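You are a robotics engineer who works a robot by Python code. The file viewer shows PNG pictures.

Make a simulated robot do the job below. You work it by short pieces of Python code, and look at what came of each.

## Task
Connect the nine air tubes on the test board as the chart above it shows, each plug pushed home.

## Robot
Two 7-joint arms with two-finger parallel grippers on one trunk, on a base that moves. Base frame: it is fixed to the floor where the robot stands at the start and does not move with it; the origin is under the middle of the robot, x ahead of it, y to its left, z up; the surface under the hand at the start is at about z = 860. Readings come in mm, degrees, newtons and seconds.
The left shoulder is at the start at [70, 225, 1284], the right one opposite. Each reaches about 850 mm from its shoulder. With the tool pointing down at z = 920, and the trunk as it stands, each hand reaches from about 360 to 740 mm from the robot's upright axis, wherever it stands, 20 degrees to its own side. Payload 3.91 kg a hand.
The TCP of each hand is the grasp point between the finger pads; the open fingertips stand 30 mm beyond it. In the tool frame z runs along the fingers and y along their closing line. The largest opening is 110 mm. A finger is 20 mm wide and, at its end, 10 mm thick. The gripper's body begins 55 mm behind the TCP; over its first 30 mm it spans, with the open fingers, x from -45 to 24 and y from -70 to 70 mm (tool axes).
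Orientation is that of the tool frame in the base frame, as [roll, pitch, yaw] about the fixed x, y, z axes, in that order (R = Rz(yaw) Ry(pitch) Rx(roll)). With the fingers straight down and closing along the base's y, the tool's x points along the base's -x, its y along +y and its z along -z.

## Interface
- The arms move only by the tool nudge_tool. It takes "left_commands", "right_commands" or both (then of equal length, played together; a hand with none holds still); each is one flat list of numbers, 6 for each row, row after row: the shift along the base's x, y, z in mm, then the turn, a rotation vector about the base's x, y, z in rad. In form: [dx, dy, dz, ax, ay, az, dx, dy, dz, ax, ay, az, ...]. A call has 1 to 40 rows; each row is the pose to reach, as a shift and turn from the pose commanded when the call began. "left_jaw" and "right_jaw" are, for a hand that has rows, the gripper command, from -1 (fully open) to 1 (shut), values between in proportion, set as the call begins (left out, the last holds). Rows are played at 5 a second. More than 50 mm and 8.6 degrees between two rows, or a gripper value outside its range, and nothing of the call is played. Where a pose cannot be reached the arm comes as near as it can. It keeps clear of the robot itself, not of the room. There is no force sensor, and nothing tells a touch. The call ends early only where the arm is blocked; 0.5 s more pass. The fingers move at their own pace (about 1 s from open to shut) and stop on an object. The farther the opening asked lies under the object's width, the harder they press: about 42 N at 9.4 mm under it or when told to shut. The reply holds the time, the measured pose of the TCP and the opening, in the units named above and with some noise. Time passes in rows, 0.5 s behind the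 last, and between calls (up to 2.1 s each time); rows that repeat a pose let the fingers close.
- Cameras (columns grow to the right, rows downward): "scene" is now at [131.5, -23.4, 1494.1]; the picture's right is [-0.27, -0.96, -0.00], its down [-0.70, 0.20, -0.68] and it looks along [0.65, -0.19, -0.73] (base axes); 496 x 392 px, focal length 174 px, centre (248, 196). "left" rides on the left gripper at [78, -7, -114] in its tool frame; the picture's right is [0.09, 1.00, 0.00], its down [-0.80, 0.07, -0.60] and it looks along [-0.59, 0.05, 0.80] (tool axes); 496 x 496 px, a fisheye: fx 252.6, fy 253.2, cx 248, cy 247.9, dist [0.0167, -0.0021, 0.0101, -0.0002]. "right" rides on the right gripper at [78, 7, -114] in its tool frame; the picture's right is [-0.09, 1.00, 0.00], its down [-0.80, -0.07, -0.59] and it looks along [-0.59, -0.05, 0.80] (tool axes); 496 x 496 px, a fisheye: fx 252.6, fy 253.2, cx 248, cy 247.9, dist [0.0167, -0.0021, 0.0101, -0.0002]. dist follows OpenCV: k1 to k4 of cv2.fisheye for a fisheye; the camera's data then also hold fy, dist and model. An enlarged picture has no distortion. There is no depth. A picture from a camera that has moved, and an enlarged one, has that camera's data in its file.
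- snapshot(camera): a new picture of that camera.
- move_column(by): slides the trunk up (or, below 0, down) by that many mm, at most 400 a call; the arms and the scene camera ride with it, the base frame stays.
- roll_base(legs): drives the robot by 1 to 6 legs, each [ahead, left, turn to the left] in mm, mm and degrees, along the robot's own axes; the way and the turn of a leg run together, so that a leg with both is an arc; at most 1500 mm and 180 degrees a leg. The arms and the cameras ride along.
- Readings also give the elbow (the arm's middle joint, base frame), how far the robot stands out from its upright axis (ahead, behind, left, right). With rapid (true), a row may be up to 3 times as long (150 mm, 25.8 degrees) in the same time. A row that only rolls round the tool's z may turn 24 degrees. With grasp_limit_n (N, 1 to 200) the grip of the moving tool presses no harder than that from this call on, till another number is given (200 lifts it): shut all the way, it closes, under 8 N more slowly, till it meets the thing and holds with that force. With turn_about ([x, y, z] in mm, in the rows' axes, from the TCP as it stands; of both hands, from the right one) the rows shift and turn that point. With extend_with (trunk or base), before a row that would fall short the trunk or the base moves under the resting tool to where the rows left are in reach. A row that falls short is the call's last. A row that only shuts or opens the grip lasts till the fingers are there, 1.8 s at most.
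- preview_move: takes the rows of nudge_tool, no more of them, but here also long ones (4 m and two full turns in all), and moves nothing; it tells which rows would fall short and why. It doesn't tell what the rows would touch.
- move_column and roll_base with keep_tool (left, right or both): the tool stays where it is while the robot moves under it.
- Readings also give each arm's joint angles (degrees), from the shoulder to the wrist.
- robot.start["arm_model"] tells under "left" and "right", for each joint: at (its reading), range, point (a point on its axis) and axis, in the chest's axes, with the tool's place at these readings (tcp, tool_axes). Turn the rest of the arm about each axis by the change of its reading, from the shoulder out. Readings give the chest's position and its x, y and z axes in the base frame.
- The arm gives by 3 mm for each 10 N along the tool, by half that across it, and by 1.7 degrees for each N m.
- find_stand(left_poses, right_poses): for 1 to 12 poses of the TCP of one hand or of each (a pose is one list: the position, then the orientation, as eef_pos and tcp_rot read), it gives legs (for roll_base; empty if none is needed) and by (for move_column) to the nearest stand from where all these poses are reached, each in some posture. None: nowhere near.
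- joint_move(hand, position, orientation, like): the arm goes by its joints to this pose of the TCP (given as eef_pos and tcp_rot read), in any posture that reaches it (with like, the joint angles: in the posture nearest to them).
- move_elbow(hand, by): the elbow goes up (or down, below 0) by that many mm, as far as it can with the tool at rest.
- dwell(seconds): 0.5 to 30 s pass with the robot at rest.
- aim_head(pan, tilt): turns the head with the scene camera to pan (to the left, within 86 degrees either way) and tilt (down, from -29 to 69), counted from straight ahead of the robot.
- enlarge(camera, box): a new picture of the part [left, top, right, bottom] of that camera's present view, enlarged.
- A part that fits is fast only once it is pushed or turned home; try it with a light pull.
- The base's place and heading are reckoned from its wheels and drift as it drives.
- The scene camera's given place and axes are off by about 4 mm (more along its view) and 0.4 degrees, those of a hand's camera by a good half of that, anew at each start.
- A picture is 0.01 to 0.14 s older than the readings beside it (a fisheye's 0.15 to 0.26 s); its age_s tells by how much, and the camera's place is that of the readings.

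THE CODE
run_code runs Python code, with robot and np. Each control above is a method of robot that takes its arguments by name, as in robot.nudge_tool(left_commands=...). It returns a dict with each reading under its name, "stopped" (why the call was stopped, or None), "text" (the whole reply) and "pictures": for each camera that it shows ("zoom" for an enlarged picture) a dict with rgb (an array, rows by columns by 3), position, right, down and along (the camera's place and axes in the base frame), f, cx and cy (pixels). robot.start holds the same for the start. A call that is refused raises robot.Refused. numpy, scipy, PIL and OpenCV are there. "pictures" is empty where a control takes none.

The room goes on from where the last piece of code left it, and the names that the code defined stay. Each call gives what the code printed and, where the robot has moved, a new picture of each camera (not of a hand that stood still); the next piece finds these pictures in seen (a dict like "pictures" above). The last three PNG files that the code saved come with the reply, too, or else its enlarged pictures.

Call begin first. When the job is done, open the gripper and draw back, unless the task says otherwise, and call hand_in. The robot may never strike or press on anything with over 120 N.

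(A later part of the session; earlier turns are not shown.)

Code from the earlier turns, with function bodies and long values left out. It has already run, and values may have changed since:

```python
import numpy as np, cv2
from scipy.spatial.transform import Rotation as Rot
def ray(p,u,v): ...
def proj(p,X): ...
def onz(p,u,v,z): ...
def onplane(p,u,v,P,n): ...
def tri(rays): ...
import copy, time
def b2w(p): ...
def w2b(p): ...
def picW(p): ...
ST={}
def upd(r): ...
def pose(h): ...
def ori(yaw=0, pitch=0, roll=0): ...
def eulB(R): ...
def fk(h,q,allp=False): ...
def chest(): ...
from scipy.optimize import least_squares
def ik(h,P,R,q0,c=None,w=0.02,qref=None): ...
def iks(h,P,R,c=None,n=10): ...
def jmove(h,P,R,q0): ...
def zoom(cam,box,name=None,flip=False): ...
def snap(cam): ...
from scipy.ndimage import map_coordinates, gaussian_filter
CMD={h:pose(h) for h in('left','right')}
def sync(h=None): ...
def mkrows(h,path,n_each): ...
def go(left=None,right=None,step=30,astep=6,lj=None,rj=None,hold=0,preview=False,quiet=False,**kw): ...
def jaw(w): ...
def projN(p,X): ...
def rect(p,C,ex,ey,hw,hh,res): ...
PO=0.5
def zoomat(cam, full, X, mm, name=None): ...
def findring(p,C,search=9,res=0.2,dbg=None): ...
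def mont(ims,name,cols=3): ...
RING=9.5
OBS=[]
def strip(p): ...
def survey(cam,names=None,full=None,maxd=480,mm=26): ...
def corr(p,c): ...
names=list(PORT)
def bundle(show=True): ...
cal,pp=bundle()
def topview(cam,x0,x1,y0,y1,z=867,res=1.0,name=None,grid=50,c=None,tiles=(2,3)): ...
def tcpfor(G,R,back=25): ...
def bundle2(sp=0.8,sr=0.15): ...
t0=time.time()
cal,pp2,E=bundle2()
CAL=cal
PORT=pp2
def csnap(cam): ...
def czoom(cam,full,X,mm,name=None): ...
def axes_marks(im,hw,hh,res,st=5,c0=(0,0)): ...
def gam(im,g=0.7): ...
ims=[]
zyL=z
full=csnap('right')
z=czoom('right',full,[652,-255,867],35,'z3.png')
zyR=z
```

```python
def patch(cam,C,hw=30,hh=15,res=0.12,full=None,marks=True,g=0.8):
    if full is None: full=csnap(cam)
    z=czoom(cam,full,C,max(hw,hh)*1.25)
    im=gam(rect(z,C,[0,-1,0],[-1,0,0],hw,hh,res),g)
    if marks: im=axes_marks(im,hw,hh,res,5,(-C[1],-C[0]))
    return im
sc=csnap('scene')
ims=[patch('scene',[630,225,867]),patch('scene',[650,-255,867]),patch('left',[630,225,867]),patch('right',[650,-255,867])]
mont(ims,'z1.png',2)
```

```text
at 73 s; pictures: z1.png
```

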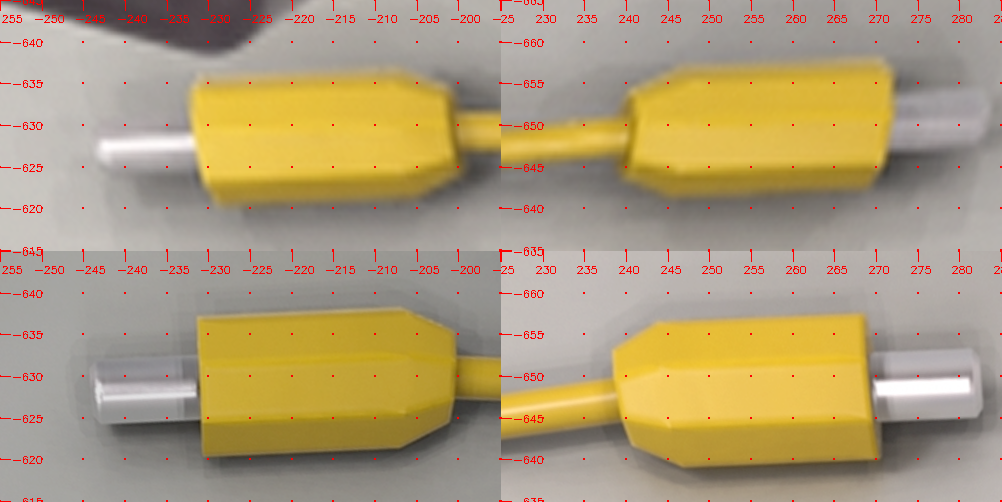

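```python
PIT=38; ZS=860.; BACK=19.5
def dirv(psi): return np.array([np.cos(np.radians(psi)),np.sin(np.radians(psi)),0])
def pickpose(S,psi,up=0.,pit=None):
    R=ori(psi,PIT if pit is None else pit); Cn=np.array([S[0],S[1],ZS+0.5+up])-BACK*dirv(psi)
    return (Cn-R@np.array([10,0,30.]),R)
PL=([628.7,231],92.4); PR=([649,-270],-87.6)
a=dict(left=[pickpose(*PL,90),pickpose(*PL,30)],right=[pickpose(*PR,90),pickpose(*PR,30)])
t=go(**a,preview=True)
if 'every row' in t:
    r=go(**a,lj=jaw(26),rj=jaw(26),hold=2)
    ims=[]
    for h,(S,psi) in(('left',PL),('right',PR)):
        full=csnap(h); z=czoom(h,full,[S[0],S[1],880],45); ims.append(z['rgb'])
    mont(ims,'z1.png',2)
```

```text
every row is in reach
left at [630.9 200.4 919.2] err [ 1.  -0.5 -1.1] [ 0.2 -0.1 -0.1] grip 26.2 q [ 38  -4 -51  33  59 -89  73]
right at [ 649.1 -237.5  921.1] err [1.4 2.5 0.8] [-0.1  0.3 -0.3] grip 26.0 q [ 38  11 -45  50 -20 -92 137]
at 79 s; pictures: scene, right, left, z1.png
```

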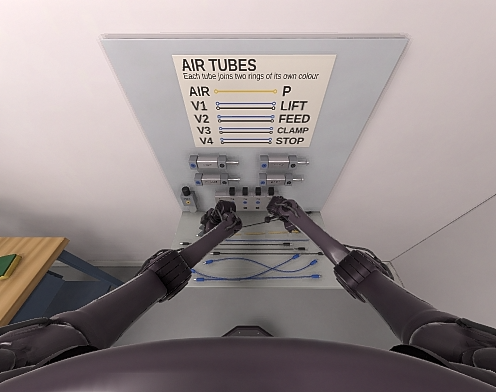

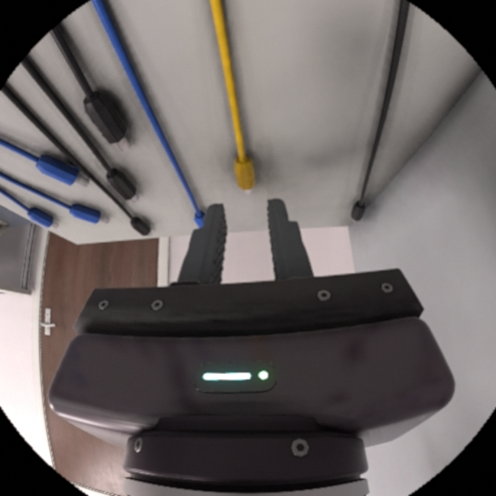

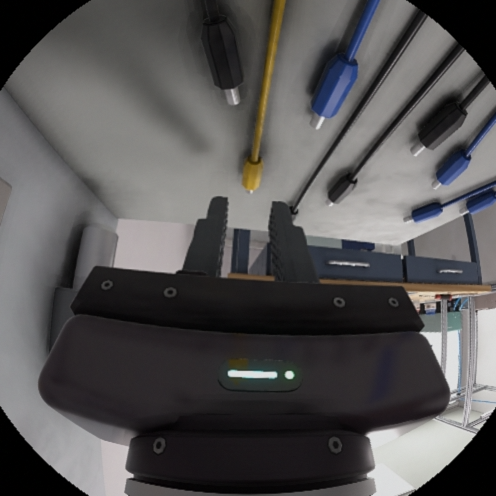

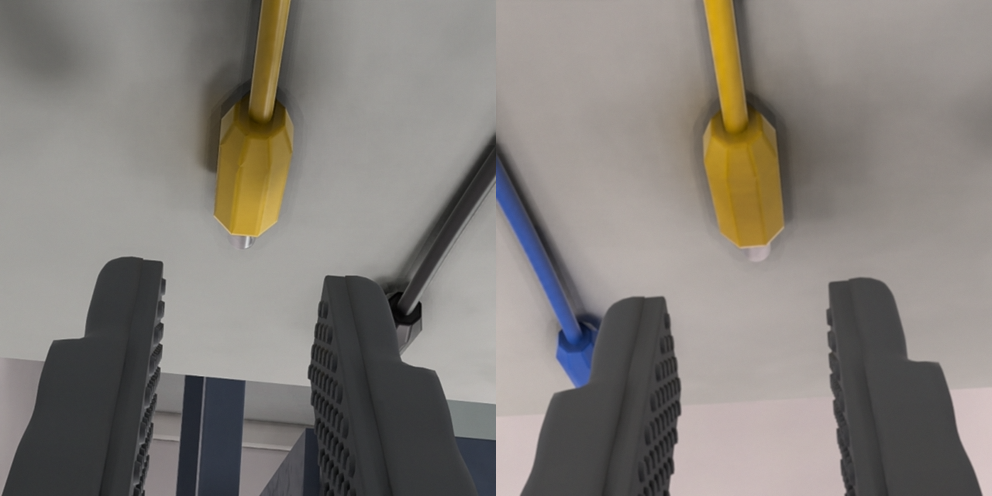

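```python
DIM=np.array([7.0,24.,30.,4.5,3.25,12.])  # R, prism length, body length, rear R, nipple r, nipple length
def frame(psi,th,phi):
    return Rot.from_euler('ZYX',[psi,-th,phi],degrees=True).as_matrix()   # x = plug axis
def plug_edges(D,camloc):
    R1,L1,L2,R2,rn,Ln=D
    a=np.radians(22.5+45*np.arange(8)); cs=np.c_[np.cos(a),np.sin(a)]
    A=np.c_[np.zeros(8),cs*R1]; B=np.c_[-L1*np.ones(8),cs*R1]; C=np.c_[-L2*np.ones(8),cs*R2]
    return A,B,C
def plug_samples(D,c,sel=None):
    # returns points, tangents (plug frame) ; c = camera in plug frame
    A,B,C=plug_edges(D,c); rn,Ln=D[4],D[5]; cen=np.array([-12,0,0])
    def vis(p,q,r_):
        n=np.cross(q-p,r_-p); n=n*np.sign(n@(p-cen)); return n@(c-p)/np.linalg.norm(n)/np.linalg.norm(c-p)>0.02
    E=[]
    if sel is None:
        vs=[vis(A[i],A[(i+1)%8],B[i]) for i in range(8)]; vt=[vis(B[i],B[(i+1)%8],C[i]) for i in range(8)]
        vf=c[0]>0; vr=c[0]<-D[2]; sel=[]
        for i in range(8):
            for nm,v1,v2,n in(('AB',vs[i],vs[i-1],8),('BC',vt[i],vt[i-1],3),('AA',vs[i],vf,4),('BB',vs[i],vt[i],3),('CC',vt[i],vr,2)):
                if v1 or v2: sel.append((nm,i,n,1.0 if v1!=v2 else 0.4))
        sel.append(('N',0,6,1.0))
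    P=[];T=[];Wt=[];tag=[]
    for nm,i,n,w in sel:
        j=(i+1)%8
        if nm=='N':
            rc=np.hypot(c[1],c[2]); a0=np.arctan2(c[2],c[1]); da=np.arccos(min(1,rn/max(rc,rn)))
            for s in(-1,1):
                for t in np.linspace(1.5,Ln-1.5,n):
                    P.append([t,rn*np.cos(a0+s*da),rn*np.sin(a0+s*da)]);T.append([1,0,0]);Wt.append(w);tag.append(1)
            for t in np.linspace(-.9,.9,7):
                aa=a0+t+(np.pi if c[0]>Ln else 0); P.append([Ln-.2,(rn-.2)*np.cos(aa),(rn-.2)*np.sin(aa)]);T.append([0,-np.sin(aa),np.cos(aa)]);Wt.append(w);tag.append(1)
            continue
        p,q={'AB':(A[i],B[i]),'BC':(B[i],C[i]),'AA':(A[i],A[j]),'BB':(B[i],B[j]),'CC':(C[i],C[j])}[nm]
        for t in (np.arange(n)+.5)/n:
            P.append(p+(q-p)*t);T.append((q-p)/np.linalg.norm(q-p));Wt.append(w);tag.append(0)
    return np.array(P),np.array(T),np.array(Wt),np.array(tag),sel
def occl_box(X,cam,boxes):
    # boxes: (P,R,lo,hi); True where segment cam->X hits a box
    out=np.zeros(len(X),bool)
    for P,R,lo,hi in boxes:
        o=R.T@(cam-P); d=(X-cam)@R; d=np.where(np.abs(d)<1e-9,1e-9,d)
        t1=(np.array(lo)-o)/d; t2=(np.array(hi)-o)/d
        tn=np.minimum(t1,t2).max(1); tf=np.maximum(t1,t2).min(1)
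        out|=(tn<tf)&(tn<1)&(tf>0)
    return out
def fingers(h,m=0.7):
    P,R=pose(h); w=ST[h+'_grip_width']/2
    return [(P,R,[-10-m,w-m,-60],[10+m,w+11,30+m]),(P,R,[-10-m,-w-11,-60],[10+m,-w+m,30+m])]
def visible(p,x,D,boxes):
    F=frame(*x[3:6]); c=F.T@(p['position']-x[:3]); P,T,Wt,tag,sel=plug_samples(D,c)
    X=x[:3]+P@F.T; u,v=projN(p,X); ok=(u>6)&(v>6)&(u<p['rgb'].shape[1]-6)&(v<p['rgb'].shape[0]-6)
    if c[0]<0:
        V=np.vstack(plug_edges(D,c)); uu,vv=projN(p,x[:3]+V@F.T); hull=cv2.convexHull(np.c_[uu,vv].astype(np.float32))
        for i in np.where(tag==1)[0]:
            if cv2.pointPolygonTest(hull,(float(u[i]),float(v[i])),True)>-2: ok[i]=False
    if boxes: ok&=~occl_box(X,p['position'],boxes)
    return sel,ok,Wt
def pts(p,x,D,sel):
    F=frame(*x[3:6]); c=F.T@(p['position']-x[:3]); P,T,Wt,tag,_=plug_samples(D,c,sel)
    uv=np.stack(projN(p,x[:3]+P@F.T),1); uv2=np.stack(projN(p,x[:3]+(P+.1*T)@F.T),1); t=uv2-uv; t/=np.linalg.norm(t,axis=1,keepdims=True)+1e-12
    return uv,np.c_[-t[:,1],t[:,0]]
def grads(p,s=1.3):
    g=gaussian_filter(np.log(p['rgb'].astype(float)+25),(s,s,0)); return np.gradient(g,axis=1),np.gradient(g,axis=0)
def gsamp(G,uv,n):
    co=[uv[...,1]-PO,uv[...,0]-PO]
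    return np.sqrt(sum((map_coordinates(G[0][...,k],co,order=1,mode='nearest')*n[...,0]+map_coordinates(G[1][...,k],co,order=1,mode='nearest')*n[...,1])**2 for k in range(3)))
def fitplug(pics,x0,sig,D=None,freeD=False,boxes=None,coarse=2.5,camfree=0.0,rolls=(0,)):
    D=DIM.copy() if D is None else D.copy(); best=None; Gs=[grads(p) for p in pics]
    mmpx=[np.linalg.norm(p['position']-np.array(x0[:3]))/p['f'] for p in pics]
    for r0 in rolls:
        x=np.array(x0,float); x[5]+=r0; xp=x.copy(); Dk=D.copy(); offs=[]
        for p,G,s in zip(pics,Gs,mmpx):
            sel,ok,Wt=visible(p,x,Dk,boxes); uv,n=pts(p,x,Dk,sel); uv,n,Wt=uv[ok],n[ok],Wt[ok]
            g=np.arange(-coarse,coarse+.01,0.2)/s; dd=np.stack(np.meshgrid(g,g),-1).reshape(-1,2)
            sc_=(np.sqrt(gsamp(G,uv[None]+dd[:,None],n[None]))*Wt).sum(1); offs.append(dd[sc_.argmax()])
        co=np.zeros((len(pics),2))
        for it,rad in enumerate((0.9,0.7,0.5,0.4,0.3,0.3)):
            data=[]; score=0; cnt=0
            for k,(p,G,s) in enumerate(zip(pics,Gs,mmpx)):
                sel,ok,Wt=visible(p,x,Dk,boxes); uv,n=pts(p,x,Dk,sel); uv=uv+(offs[k] if it==0 else co[k]/s)
                tt=np.linspace(-rad,rad,31)/s; g=gsamp(G,uv[:,None]+tt[None,:,None]*n[:,None],n[:,None])
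                j=(g*(1-.3*(tt*s/rad)**2)).argmax(1); gm=g[np.arange(len(j)),j]
                w=Wt*ok*np.minimum(1,gm/0.02)*((j>0)&(j<30))
                data.append((sel,uv+tt[j][:,None]*n,n,w)); score+=(np.sqrt(g[:,15])*Wt*ok).sum(); cnt+=(Wt*ok).sum()
            def f(z):
                DD=z[6:12] if freeD else Dk; res=[]; cc=z[12:].reshape(-1,2)
                for k,(p,s,(sel,m,n,w)) in enumerate(zip(pics,mmpx,data)):
                    uv,_=pts(p,z[:6],DD,sel); res.append(((uv+cc[k]/s-m)*n).sum(1)*s*w/0.15)
                return np.r_[np.concatenate(res),(z[:6]-xp)/sig,(z[6:12]-D)/1.0,z[12:]/max(camfree,1e-3)]
            z=np.r_[x,Dk,co.ravel()]; nd=sum(len(d[3]) for d in data)
            for q in range(2):
                r_=f(z); J=np.stack([(f(z+1e-3*e)-r_)/1e-3 for e in np.eye(len(z))],1)
                w=np.ones(len(r_)); 
                if it>0 or q>0: w[:nd]=1/np.sqrt(1+(r_[:nd]/1.0)**2)
                z=z-np.linalg.lstsq(J*w[:,None],r_*w,rcond=None)[0]
            x=z[:6]; co=z[12:].reshape(-1,2)
            if freeD: Dk=z[6:12]
        sd=np.sqrt(np.diag(np.linalg.inv((J*w[:,None]).T@(J*w[:,None]))))[:6]
        if best is None or score/cnt>best['score']: best=dict(x=x,D=Dk,score=score/cnt,co=co,sd=sd)
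    return best
def overlay(p,x,D=None,boxes=None,co=(0,0),g=0.7,k=1):
    D=DIM if D is None else D
    sel,ok,Wt=visible(p,x,D,boxes); uv,n=pts(p,x,D,sel); im=gam(p['rgb'],g); s=np.linalg.norm(p['position']-x[:3])/p['f']
    for a in uv[ok]+np.array(co)/s: cv2.circle(im,(int((a[0]-PO)*16),int((a[1]-PO)*16)),18,(255,0,0),-1,cv2.LINE_AA,4)
    return im
ims=[]
for h,(S,psi),zy in(('left',PL,zyL),('right',PR,zyR)):
    full=csnap(h); z=czoom(h,full,[S[0],S[1]-10*np.sign(S[1]),866.5],20)
    b=fitplug([zy,z],[S[0],S[1],866.5,psi,0,0],np.array([3,3,3,5,3,10]),freeD=True,camfree=0.5,boxes=None)
    print(h,{k:np.round(v,2).tolist() for k,v in b.items()})
    ims+=[overlay(zy,b['x'],b['D'],co=b['co'][0]),overlay(z,b['x'],b['D'],co=b['co'][1])]
mont(ims,'z1.png',2)
```

```text
left {'x': [628.96, 231.3, 867.1, 92.77, 0.34, 2.58], 'D': [6.81, 24.14, 29.94, 4.31, 3.04, 12.27], 'score': 0.32, 'co': [[-0.53, -0.63], [-0.59, 0.45]], 'sd': [0.3, 0.26, 0.38, 0.13, 0.17, 0.45]}
right {'x': [649.37, -270.19, 867.79, -87.64, 0.25, -2.08], 'D': [6.77, 23.73, 29.58, 4.2, 3.04, 12.57], 'score': 0.32, 'co': [[1.14, -1.67], [1.47, 1.78]], 'sd': [0.34, 0.28, 0.39, 0.14, 0.17, 0.45]}
at 79 s; pictures: z1.png
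```

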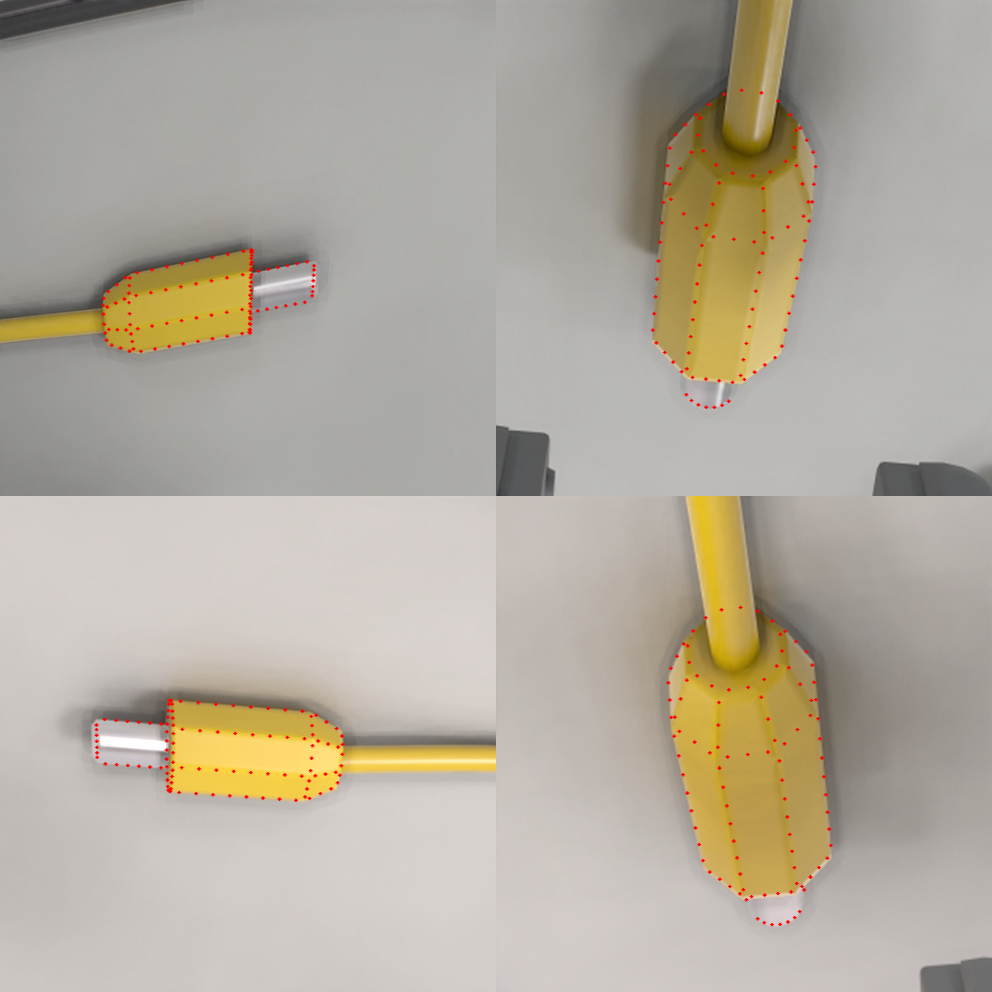

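```python
DIM=np.array([6.8,24,30,4.25,3.04,12.3]); ZP=867.2; ZS=860.9
def look_plug(h,S,psi,z=None,th=0,sig=(3,3,1.2,5,1,10),rolls=(0,),mm=20,coarse=2.5,phi=0):
    z=ZP if z is None else z
    full=csnap(h); C=np.array([S[0],S[1],z]); p=czoom(h,full,C-10*dirv(psi),mm)
    bx=fingers(h); b=fitplug([p],[S[0],S[1],z,psi,th,phi],np.array(sig,float),boxes=bx,rolls=rolls,coarse=coarse)
    P,R=pose(h); b['tool']=R.T@(b['x'][:3]-P); b['ax']=R.T@frame(*b['x'][3:6])[:,0]; b['im']=overlay(p,b['x'],boxes=bx); b['pic']=p
    Cn=P+R@np.array([10,0,30.]); d=dirv(b['x'][3]); rel=b['x'][:3]-Cn
    b['rel']=np.array([rel@d,rel@np.array([-d[1],d[0],0]),rel[2]])
    print(h,'plug',np.round(b['x'],1).tolist(),'score %.2f'%b['score'],'from corner (fwd,left,up)',b['rel'],'sd',np.round(b['sd'],2).tolist())
    return b
r=go(left=pickpose(*PL,6),right=pickpose(*PR,6),hold=2,step=15)
bl=look_plug('left',*PL); br=look_plug('right',*PR)
mont([bl['im'],br['im']],'z1.png')
```

```text
left at [630.5 201.1 896.1] err [ 0.5  0.2 -1.1] [ 0.2 -0.1 -0.2] grip 26.2 q [ 39  -6 -46  27  52 -82  79]
right at [ 647.6 -237.9  897.8] err [-0.2  2.   0.6] [-0.1  0.3 -0.3] grip 26.0 q [ 40   9 -48  42 -22 -87 140]
left plug [628.6, 230.8, 867.9, 92.8, 0.2, 0.4] score 0.27 from corner (fwd,left,up) [19.   0.6  1.6] sd [0.07, 0.55, 0.22, 0.15, 0.22, 0.68]
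right plug [649.8, -270.4, 866.1, -87.7, -0.2, -2.1] score 0.26 from corner (fwd,left,up) [21.9  1.2 -1.9] sd [0.05, 0.55, 0.23, 0.15, 0.22, 0.66]
at 80 s; pictures: scene, right, left, z1.png
```

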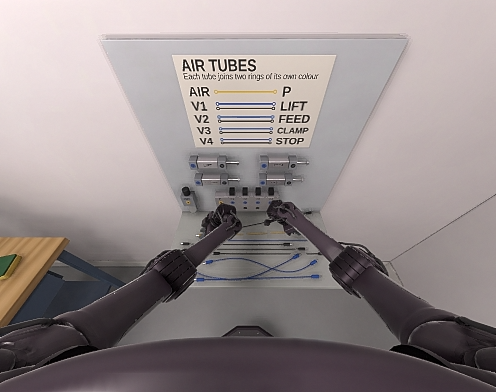

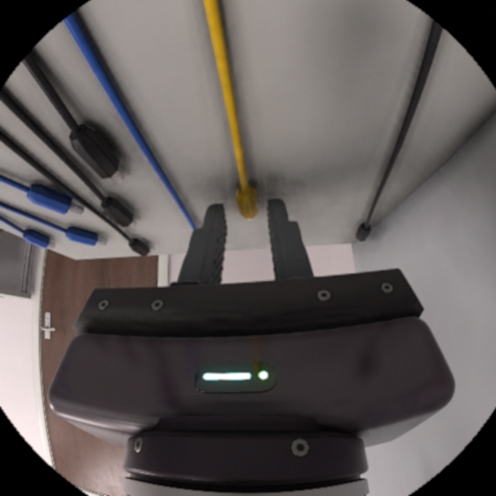

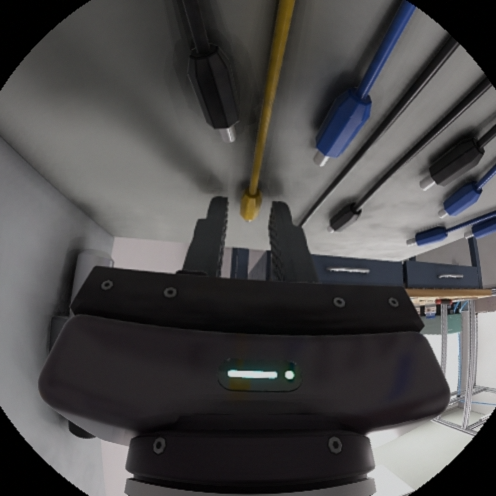

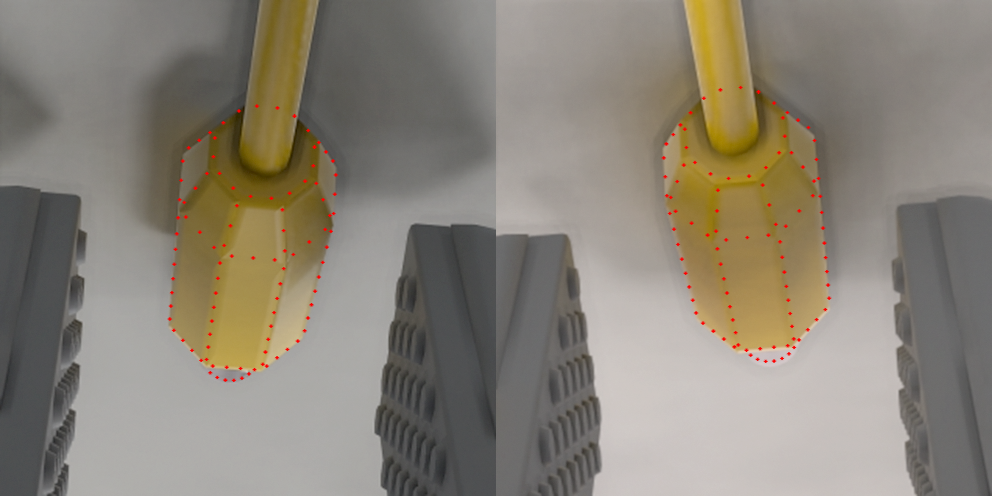

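```python
def pickcorr(h,b,up=6.3):
    d=dirv(b['x'][3]); l=np.array([-d[1],d[0],0]); e=b['rel']-np.array([BACK,0,up])
    return (CMD[h][0]+e[0]*d+e[1]*l+np.array([0,0,e[2]]),CMD[h][1])
r=go(left=pickcorr('left',bl),right=pickcorr('right',br),hold=2,step=4)
bl=look_plug('left',*PL); br=look_plug('right',*PR)
ims=[bl['im'],br['im']]
r=go(left=CMD['left'],right=CMD['right'],lj=1,rj=1,hold=6)
bl2=look_plug('left',*PL); br2=look_plug('right',*PR)
mont(ims+[bl2['im'],br2['im']],'z1.png',2)
```

```text
left at [629.9 201.8 892.9] err [0.5 1.3 0.4] [ 0.4 -0.1 -0.2] grip 26.2 q [ 39  -7 -46  26  51 -81  80]
right at [ 650.5 -240.7  889.2] err [1.5 1.6 0.3] [-0.1  0.3 -0.3] grip 26.0 q [ 41   8 -49  39 -21 -85 140]
left plug [628.9, 231.1, 866.8, 92.7, 0.2, 0.7] score 0.28 from corner (fwd,left,up) [18.6 -0.3  3.6] sd [0.07, 0.52, 0.21, 0.15, 0.21, 0.65]
right plug [649.7, -269.3, 866.8, -87.9, -0.8, -1.0] score 0.26 from corner (fwd,left,up) [17.9 -1.7  7.3] sd [0.06, 0.61, 0.22, 0.16, 0.27, 0.66]
left at [630.  202.  893.2] err [0.6 1.6 0.7] [ 0.4  0.  -0.1] grip 11.3 q [ 39  -7 -46  26  51 -82  80]
right at [ 650.6 -240.5  889.1] err [1.6 1.7 0.2] [-0.2  0.2 -0.2] grip 11.1 q [ 41   8 -49  39 -21 -85 140]
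left plug [628.7, 229.9, 867.2, 92.7, -1.0, 0.2] score 0.26 from corner (fwd,left,up) [17.1  0.1  3.7] sd [0.12, 0.74, 0.28, 0.25, 0.32, 0.71]
right plug [650.1, -268.7, 867.0, -88.1, -0.6, -1.2] score 0.26 from corner (fwd,left,up) [17.4 -1.3  7.6] sd [0.12, 0.86, 0.32, 0.28, 0.36, 0.8]
at 83 s; pictures: scene, right, left, z1.png
```

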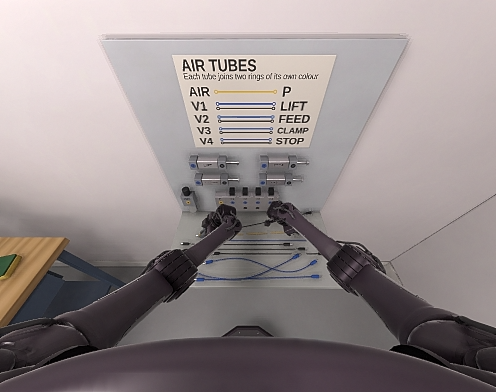

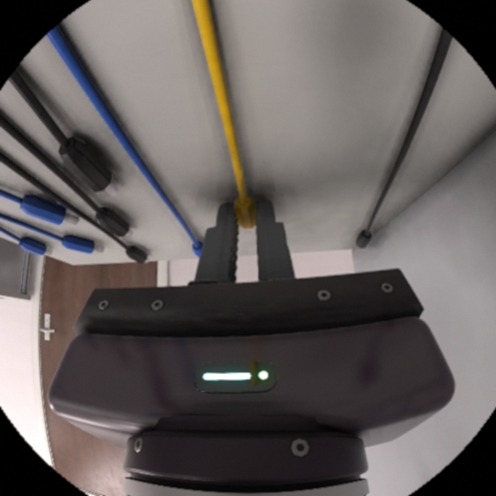

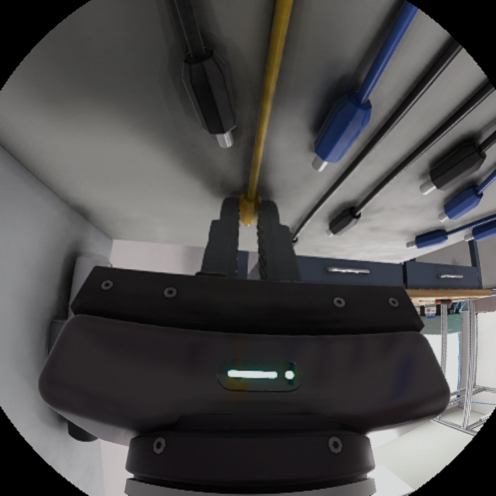

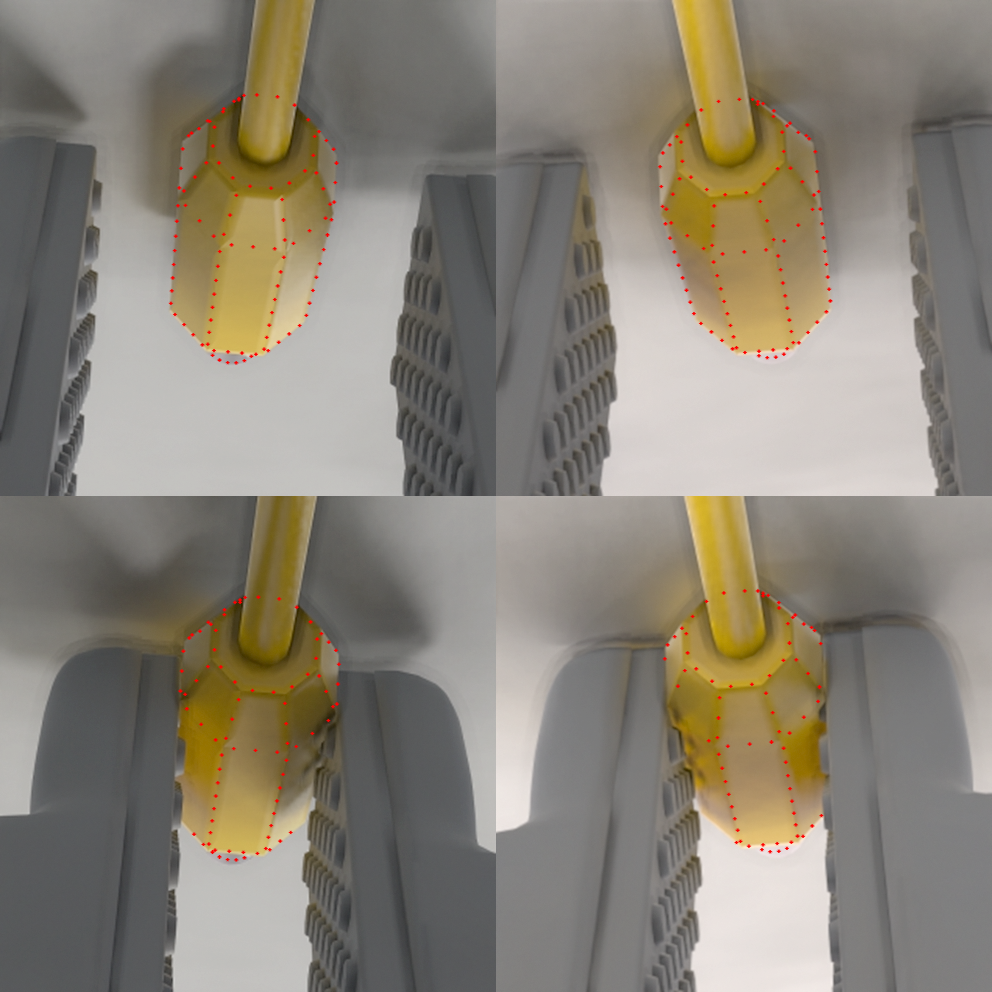

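```python
def camT(p,P,R): return R.T@(p['position']-P), np.degrees(Rot.from_matrix(R.T@np.array([p['right'],p['down'],p['along']]).T).as_rotvec())
for h in('left','right'):
    sv=set()
    for o in OBS:
        if o['cam']==h and o['vid'] not in sv:
            sv.add(o['vid']); a,b=camT(o['pic'],*o['pose']); print(h,o['vid'],a,np.round(b,2).tolist())
    a,b=camT(snap(h),*pose(h)); print('now',a,np.round(b,2).tolist())
    a,b=camT(picW(seen[h]),*pose(h)); print('seen',a,np.round(b,2).tolist())
```

```text
left 2 [  76.5   -5.8 -112.4] [-29.43, -26.93, 81.75]
left 4 [  78.2   -5.5 -113.6] [-29.54, -26.94, 81.75]
left 6 [  78.6   -7.7 -115.7] [-29.52, -26.98, 81.91]
left 8 [  79.3   -7.  -113.7] [-29.39, -26.99, 81.8]
left 10 [  77.4   -6.6 -114.1] [-29.54, -27.02, 81.72]
left 12 [  77.4   -7.2 -115. ] [-29.61, -26.84, 81.79]
left 14 [  76.7   -6.5 -112.8] [-29.56, -27.06, 81.79]
left 16 [  77.    -7.4 -113.9] [-29.64, -26.98, 81.84]
left 18 [  77.6   -5.2 -114.5] [-29.49, -27.03, 81.77]
left 20 [  78.5   -5.9 -113. ] [-29.52, -26.94, 81.79]
left 22 [  77.4   -7.1 -114.3] [-29.37, -27.07, 81.89]
left 24 [  77.1   -7.4 -114.2] [-29.49, -26.85, 81.77]
left 26 [  77.9   -6.4 -115.7] [-29.37, -26.95, 81.78]
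left 28 [  76.7   -5.6 -114.6] [-29.43, -27.05, 81.88]
now [  78.1   -5.7 -113.7] [-29.42, -26.83, 81.87]
seen [  78.1   -5.7 -113.7] [-29.42, -26.83, 81.87]
right 3 [  77.5    5.3 -115.8] [-27.5, -29.93, 91.58]
right 5 [  78.1    6.6 -114.6] [-27.55, -29.99, 91.48]
right 7 [  78.5    4.9 -114.6] [-27.73, -30.06, 91.58]
right 9 [  77.3    7.1 -113.8] [-27.73, -30.23, 91.54]
right 11 [  78.3    4.7 -114.2] [-27.69, -30.06, 91.37]
right 13 [  79.1    6.3 -115.8] [-27.63, -30.06, 91.51]
right 15 [  78.8    6.6 -114.7] [-27.64, -30.13, 91.51]
right 17 [  76.9    6.2 -114.4] [-27.71, -29.91, 91.6]
right 19 [  76.9    5.1 -115.1] [-27.68, -30.15, 91.46]
right 21 [  79.8    6.8 -112.9] [-27.71, -30.19, 91.54]
right 23 [  76.8    6.7 -114. ] [-27.43, -30.23, 91.51]
right 25 [  78.4    5.4 -116. ] [-27.53, -30.24, 91.5]
right 27 [  77.8    5.5 -114.7] [-27.53, -30.12, 91.49]
right 29 [  78.2    6.3 -115.4] [-27.6, -30.02, 91.59]
now [  76.7    6.  -114.5] [-27.47, -30.14, 91.54]
seen [  76.7    6.  -114.5] [-27.47, -30.14, 91.54]
at 83 s; pictures: none, as the robot has not moved
```

```python
CT={}
for h in('left','right'):
    sv=set(); A=[];B=[]
    for o in OBS:
        if o['cam']==h and o['vid'] not in sv:
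            sv.add(o['vid']); a,b=camT(corr(o['pic'],CAL[h]),*o['pose']); A.append(a);B.append(b)
    CT[h]=(np.mean(A,0),Rot.from_rotvec(np.radians(np.mean(B,0))).as_matrix()); print(h,CT[h][0])
def axs(p): return np.array([p['right'],p['down'],p['along']]).T
def toolof(h,p):
    R=axs(p)@CT[h][1].T; return p['position']-R@CT[h][0],R
def fingers(h,p,m=0.7):
    P,R=toolof(h,p); w=ST[h+'_grip_width']/2
    return [(P,R,[-10-m,w-m,-60],[10+m,w+11,29+m]),(P,R,[-10-m,-w-11,-60],[10+m,-w+m,29+m])]
def describe(h,b,p,bx):
    P,R=toolof(h,p); b['tool']=R.T@(b['x'][:3]-P); b['F']=R.T@frame(*b['x'][3:6]); b['ax']=b['F'][:,0]; b['im']=overlay(p,b['x'],boxes=bx); b['pic']=p
    Rn=ori(0,PIT); b['rel']=Rn@(b['tool']-np.array([10,0,30.])); a=Rn@b['ax']; b['ang']=np.degrees([np.arctan2(a[1],a[0]),np.arcsin(a[2])])
    print(h,'plug',np.round(b['x'],1).tolist(),'score %.2f'%b['score'],'from corner (fwd,left,up)',b['rel'],'yaw,pitch in hand',b['ang'],'sd',np.round(b['sd'],2).tolist())
    return b
def look_plug(h,S,psi,z=None,th=0,sig=(3,3,1.2,5,0.5,10),rolls=(0,),mm=20,coarse=2.5,phi=0):
    z=ZP if z is None else z
    full=csnap(h); C=np.array([S[0],S[1],z]); p=czoom(h,full,C-10*dirv(psi),mm)
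    bx=fingers(h,p); b=fitplug([p],[S[0],S[1],z,psi,th,phi],np.array(sig,float),boxes=bx,rolls=rolls,coarse=coarse)
    return describe(h,b,p,bx)
def look_held(h,b0,sig=(1.5,1.5,1.5,2,2,8),coarse=1.5,rolls=(0,)):
    full=csnap(h); P,R=toolof(h,full); S=P+R@b0['tool']; F=R@b0['F']
    e=Rot.from_matrix(F).as_euler('ZYX',degrees=True); x0=np.r_[S,e[0],-e[1],e[2]]
    p=czoom(h,full,S-10*F[:,0],18); bx=fingers(h,p)
    b=fitplug([p],x0,np.array(sig,float),boxes=bx,coarse=coarse,rolls=rolls)
    return describe(h,b,p,bx)
for h,b in(('left',bl),('right',br),('left',bl2),('right',br2)): describe(h,b,b['pic'],None)
up=lambda h,dz,dx=0,dy=0:(CMD[h][0]+np.array([dx,dy,dz]),CMD[h][1])
r=go(left=[up('left',20),up('left',130,-30,-25)],right=[up('right',20),up('right',130,-45,25)],step=20,hold=2)
hl=look_held('left',bl2); hr=look_held('right',br2)
mont([hl['im'],hr['im']],'z1.png')
```

```text
left [  77.4   -8.5 -113.8]
right [  78.3    6.9 -114.5]
left plug [628.9, 231.1, 866.8, 92.7, 0.2, 0.7] score 0.28 from corner (fwd,left,up) [19.  -1.   4.5] yaw,pitch in hand [ 0.4 -0. ] sd [0.07, 0.52, 0.21, 0.15, 0.21, 0.65]
right plug [649.7, -269.3, 866.8, -87.9, -0.8, -1.0] score 0.26 from corner (fwd,left,up) [16.9 -1.5  6.8] yaw,pitch in hand [-0.  -0.9] sd [0.06, 0.61, 0.22, 0.16, 0.27, 0.66]
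left plug [628.7, 229.9, 867.2, 92.7, -1.0, 0.2] score 0.26 from corner (fwd,left,up) [17.5 -0.6  4.6] yaw,pitch in hand [ 0.4 -1.2] sd [0.12, 0.74, 0.28, 0.25, 0.32, 0.71]
right plug [650.1, -268.7, 867.0, -88.1, -0.6, -1.2] score 0.26 from corner (fwd,left,up) [16.4 -1.1  7.1] yaw,pitch in hand [-0.2 -0.7] sd [0.12, 0.86, 0.32, 0.28, 0.36, 0.8]
left at [ 599.8  176.9 1017.5] err [ 0.4  1.4 -5. ] [ 0.1  0.2 -0.1] grip 11.3 q [  33   14  -49   76    7 -116  118]
right at [ 604.2 -215.2 1020.2] err [0.2 2.  1.3] [-0.   0.3 -0.2] grip 11.1 q [  28   13  -32   79  -27 -114  136]
left plug [599.2, 205.0, 991.5, 92.7, -1.4, 1.3] score 0.29 from corner (fwd,left,up) [17.2 -0.5  4.7] yaw,pitch in hand [ 0.5 -1.4] sd [0.11, 0.69, 0.27, 0.22, 0.3, 0.7]
right plug [604.2, -242.5, 997.8, -88.0, -1.0, 0.7] score 0.30 from corner (fwd,left,up) [15.5 -1.   7.4] yaw,pitch in hand [-0.1 -1.1] sd [0.11, 0.71, 0.26, 0.27, 0.32, 0.76]
at 86 s; pictures: scene, right, left, z1.png
```

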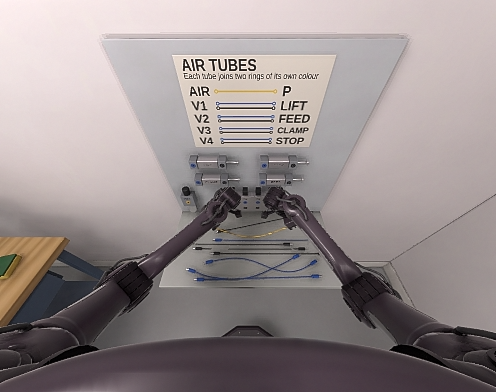

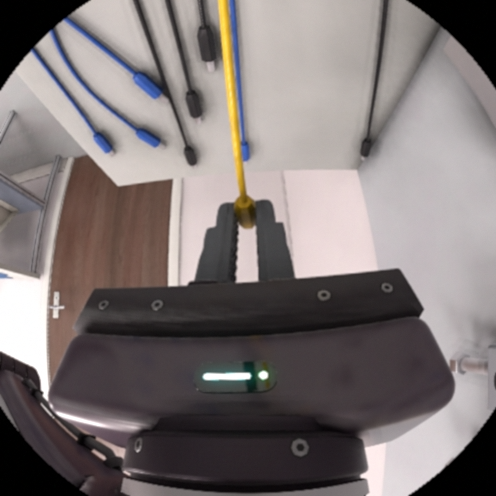

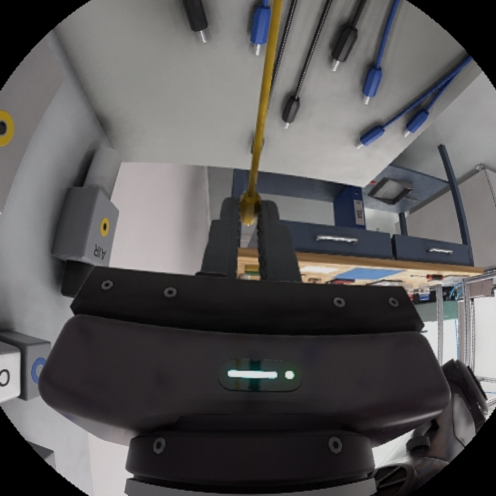

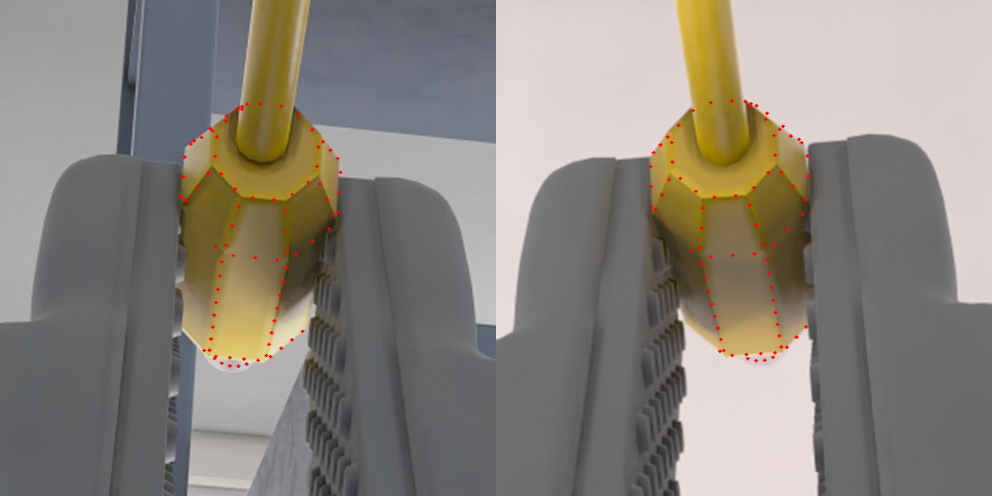

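```python
a=dict(left=[([610,190,1015],ori(45,PIT)),([630,230,1015],ori(0,PIT))],right=[([600,-130,1020],ori(-42,PIT)),([600,-20,1030],ori(0,PIT))])
t=go(**a,preview=True)
if 'every row' in t:
    r=go(**a,step=20,astep=5,hold=2)
    hl=look_held('left',hl); hr=look_held('right',hr)
    mont([hl['im'],hr['im']],'z1.png')
    zoom('scene',[170,160,330,290],'z2.png')
```

```text
every row is in reach
left at [ 631.8  230.8 1008.5] err [ 1.8  0.8 -6.5] [-0.1  0.2  0.3] grip 11.3 q [ 18  46 -37 101 -32 -50  80]
right at [ 600.8  -17.5 1031.3] err [0.8 2.5 1.3] [-0.2  0.1 -0.1] grip 11.1 q [ 46  24 -70  96 -47 -70 117]
: [45.5, 23.8, -70.5, 95.9, -47.0, -69.7, 116.7]
right_elbow: [287.8, -312.7, 1223.0]
left joints allow a turn about the tool's z of: [310.0, -180.0]
right joints allow a turn about the tool's z of: [190.0, -360.0]
trunk travel left (down, up): [-912.0, 28.0]
robot x, y, heading: [142.2, 93.0, -20.3]
stands out: [584.0, 265.0, 515.0, 400.0]
chest position: [147.5, 91.0, 1418.2]
chest axes: [[0.9378, -0.3471, -0.0039], [0.3471, 0.9378, -0.0008], [0.0039, -0.0006, 1.0]]
head pan, tilt: [0.0, 48.1]
left plug [659.3, 230.2, 983.6, 1.5, -1.8, 1.1] score 0.30 from corner (fwd,left,up) [16.7 -0.3  4.7] yaw,pitch in hand [ 1.4 -1.6] sd [0.68, 0.1, 0.28, 0.22, 0.27, 0.71]
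right plug [627.3, -20.0, 1008.0, -0.5, -1.5, 0.6] score 0.30 from corner (fwd,left,up) [15.7 -1.1  7.3] yaw,pitch in hand [-0.3 -1.4] sd [0.69, 0.1, 0.27, 0.23, 0.25, 0.71]
at 91 s; pictures: scene, right, left, z1.png, z2.png
```

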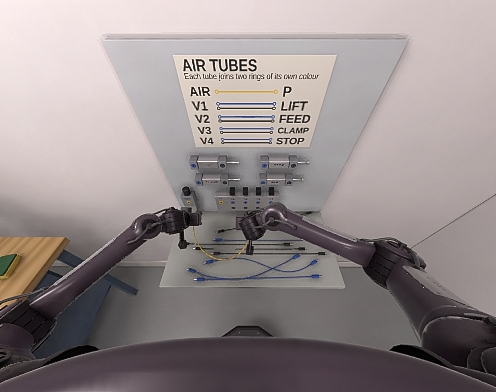

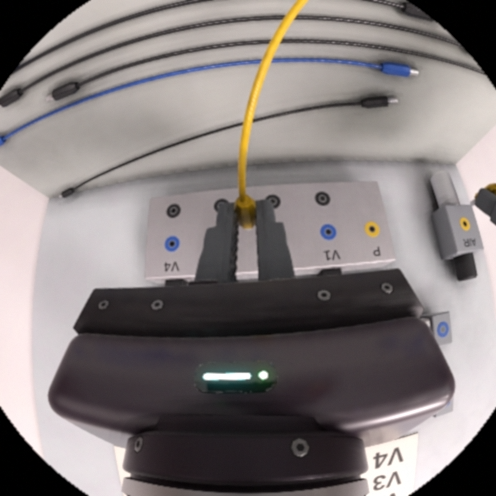

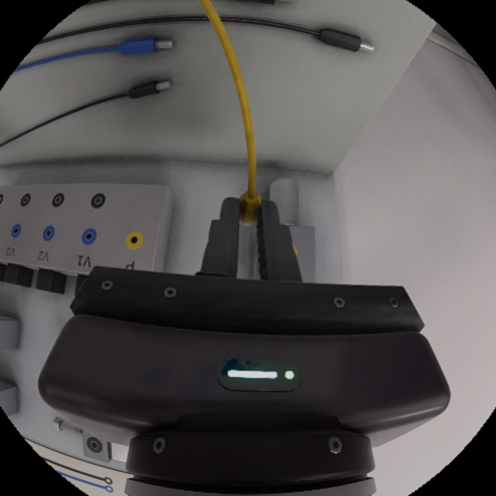

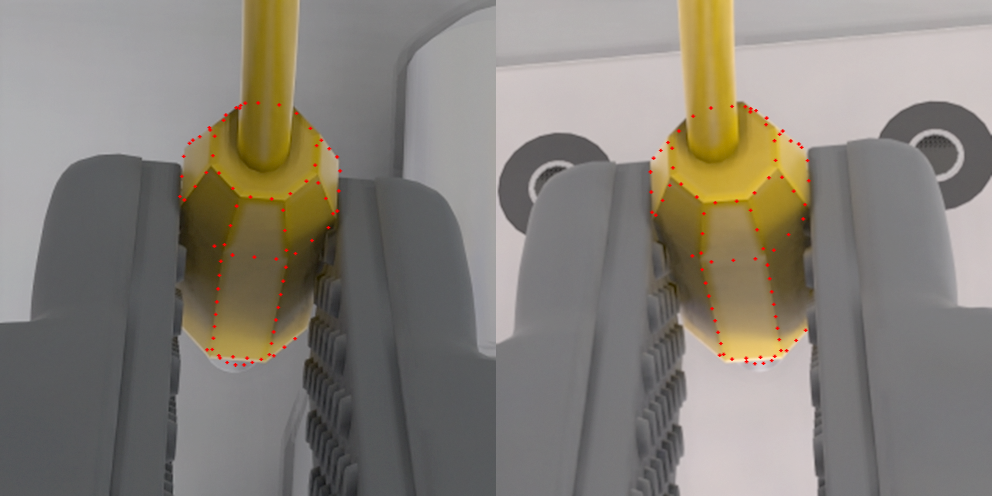

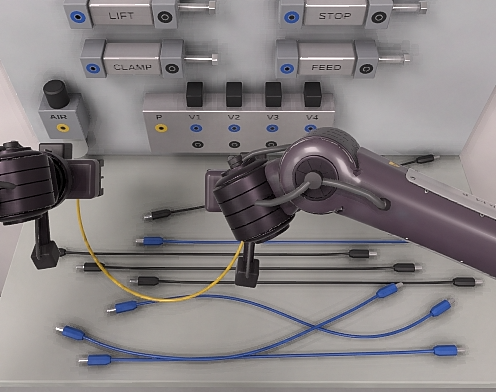

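```python
def refine(cam,full=None,maxn=6,verbose=True,only=None):
    # camera correction for the present view from the rings
    raw=snap(cam) if full is None else full; fc=corr(raw,CAL[cam]); cand=[]
    for k,C in PORT.items():
        if k in USED or (only and k not in only): continue
        u,v=proj(fc,C); d=np.linalg.norm(C-fc['position'])
        if cam!='scene':
            if not(25<u<471 and 25<v<275) or d>450 or np.hypot(u-248,v-248)>228 or (C-fc['position'])[0]/d<0.4: continue
            if occl_box(C[None],fc['position'],fingers(cam,fc,m=3))[0]: continue
        cand.append((d,k))
    ob=[]
    for d,k in sorted(cand):
        try: z=zoomat(cam,fc,PORT[k],22)
        except robot.Refused: continue
        zc=corr(z,CAL[cam]); X,rad,inl=findring(zc,PORT[k],search=3)
        if inl>0.75 and abs(rad-RING)<0.2: ob.append((k,strip(z),proj(zc,X)))
        if len(ob)>=maxn: break
    def f(e):
        res=[]
        for k,z,uv in ob:
            p=corr(z,CAL[cam]+e); res+=list((proj(p,PORT[k])-uv)*np.linalg.norm(PORT[k]-p['position'])/p['f']/0.05)
        return np.r_[res,e/np.r_[.7,.7,.7,.09,.09,.09]]
    s=least_squares(f,np.zeros(6),diff_step=None,x_scale=np.r_[1,1,1,.1,.1,.1],method='lm' )
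    if verbose: print(cam,'rings',[o[0] for o in ob],'corr',np.round(s.x,2).tolist(),'res %.2f'%(np.abs(s.fun[:-6]).max()*.05 if ob else 0))
    return raw,CAL[cam]+s.x,len(ob)
USED=set()
def held_x(h,b0,full):
    P,R=toolof(h,full); S=P+R@b0['tool']; F=R@b0['F']; e=Rot.from_matrix(F).as_euler('ZYX',degrees=True)
    return np.r_[S,e[0],-e[1],e[2]]
def look2(h,b0,other,views,freeD=False,sig=(2,2,2,2,2,8),coarse=1.5):
    fo={c:corr(views[c][0],views[c][1]) for c in(h,other)}; x0=held_x(h,b0,fo[h]); C=x0[:3]-9*frame(*x0[3:])[:,0]
    ps=[corr(zoomat(h,fo[h],C,18),views[h][1]),corr(zoomat(other,fo[other],C,28),views[other][1])]
    bx=fingers(h,ps[0])+(fingers(other,ps[1]) if other!='scene' else [])
    b=fitplug(ps,x0,np.array(sig,float),boxes=bx,coarse=coarse,freeD=freeD,camfree=0.1)
    describe(h,b,ps[0],bx); b['im']=overlay(ps[0],b['x'],b['D'],boxes=bx); b['im2']=overlay(ps[1],b['x'],b['D'],boxes=bx); b['pics']=ps
    if freeD: print('D',np.round(b['D'],2).tolist(),'co',np.round(b['co'],2).tolist())
    return b
CMD['left']=(CMD['left'][0]+np.array([0,0,-6.]),CMD['left'][1])
a=dict(left=([650,200,1030],ori(-30,PIT)),right=([650,20,1030],ori(30,PIT)))
t=go(**a,preview=True)
if 'every row' in t:
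    r=go(**a,step=20,astep=5,hold=3)
    V={c:refine(c) for c in('left','right')}
    hl2=look2('left',hl,'right',V,freeD=True); hr2=look2('right',hr,'left',V,freeD=True)
    mont([hl2['im'],hl2['im2'],hr2['im'],hr2['im2']],'z1.png',2)
```

```text
every row is in reach
left at [ 650.3  201.6 1029.3] err [ 0.3  1.6 -0.7] [-0.2 -0.  -0. ] grip 11.3 q [ 27  47 -37  94 -46 -28  64]
right at [ 650.8   21.6 1030.8] err [0.8 1.6 0.8] [-0.4 -0.1 -0. ] grip 11.1 q [ 59  24 -82  86 -38 -39  92]
left rings ['AIR', 'V1b', 'V1k', 'V2b', 'V2k', 'V3k'] corr [0.74, 0.21, 1.16, -0.02, 0.11, 0.06] res 0.02
right rings ['V3b', 'V2b', 'V4b', 'V3k', 'V2k', 'V4k'] corr [-0.13, -0.84, -0.76, 0.02, 0.04, 0.01] res 0.03
left plug [677.2, 186.2, 1004.5, -28.9, -0.9, 0.9] score 0.32 from corner (fwd,left,up) [18.7 -0.3  4.3] yaw,pitch in hand [ 1.1 -1. ] sd [0.1, 0.13, 0.08, 0.24, 0.15, 0.62]
D [6.75, 24.53, 30.47, 4.46, 3.02, 11.37] co [[-0.01, -0.1], [-0.01, 0.08]]
right plug [675.6, 34.7, 1008.2, 29.5, 0.0, -0.3] score 0.36 from corner (fwd,left,up) [17.1 -1.2  7.1] yaw,pitch in hand [-0.4 -0. ] sd [0.09, 0.11, 0.08, 0.18, 0.13, 0.69]
D [6.73, 23.99, 29.97, 4.5, 3.02, 12.51] co [[-0.0, 0.07], [0.0, -0.05]]
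at 93 s; pictures: scene, right, left, z1.png
```

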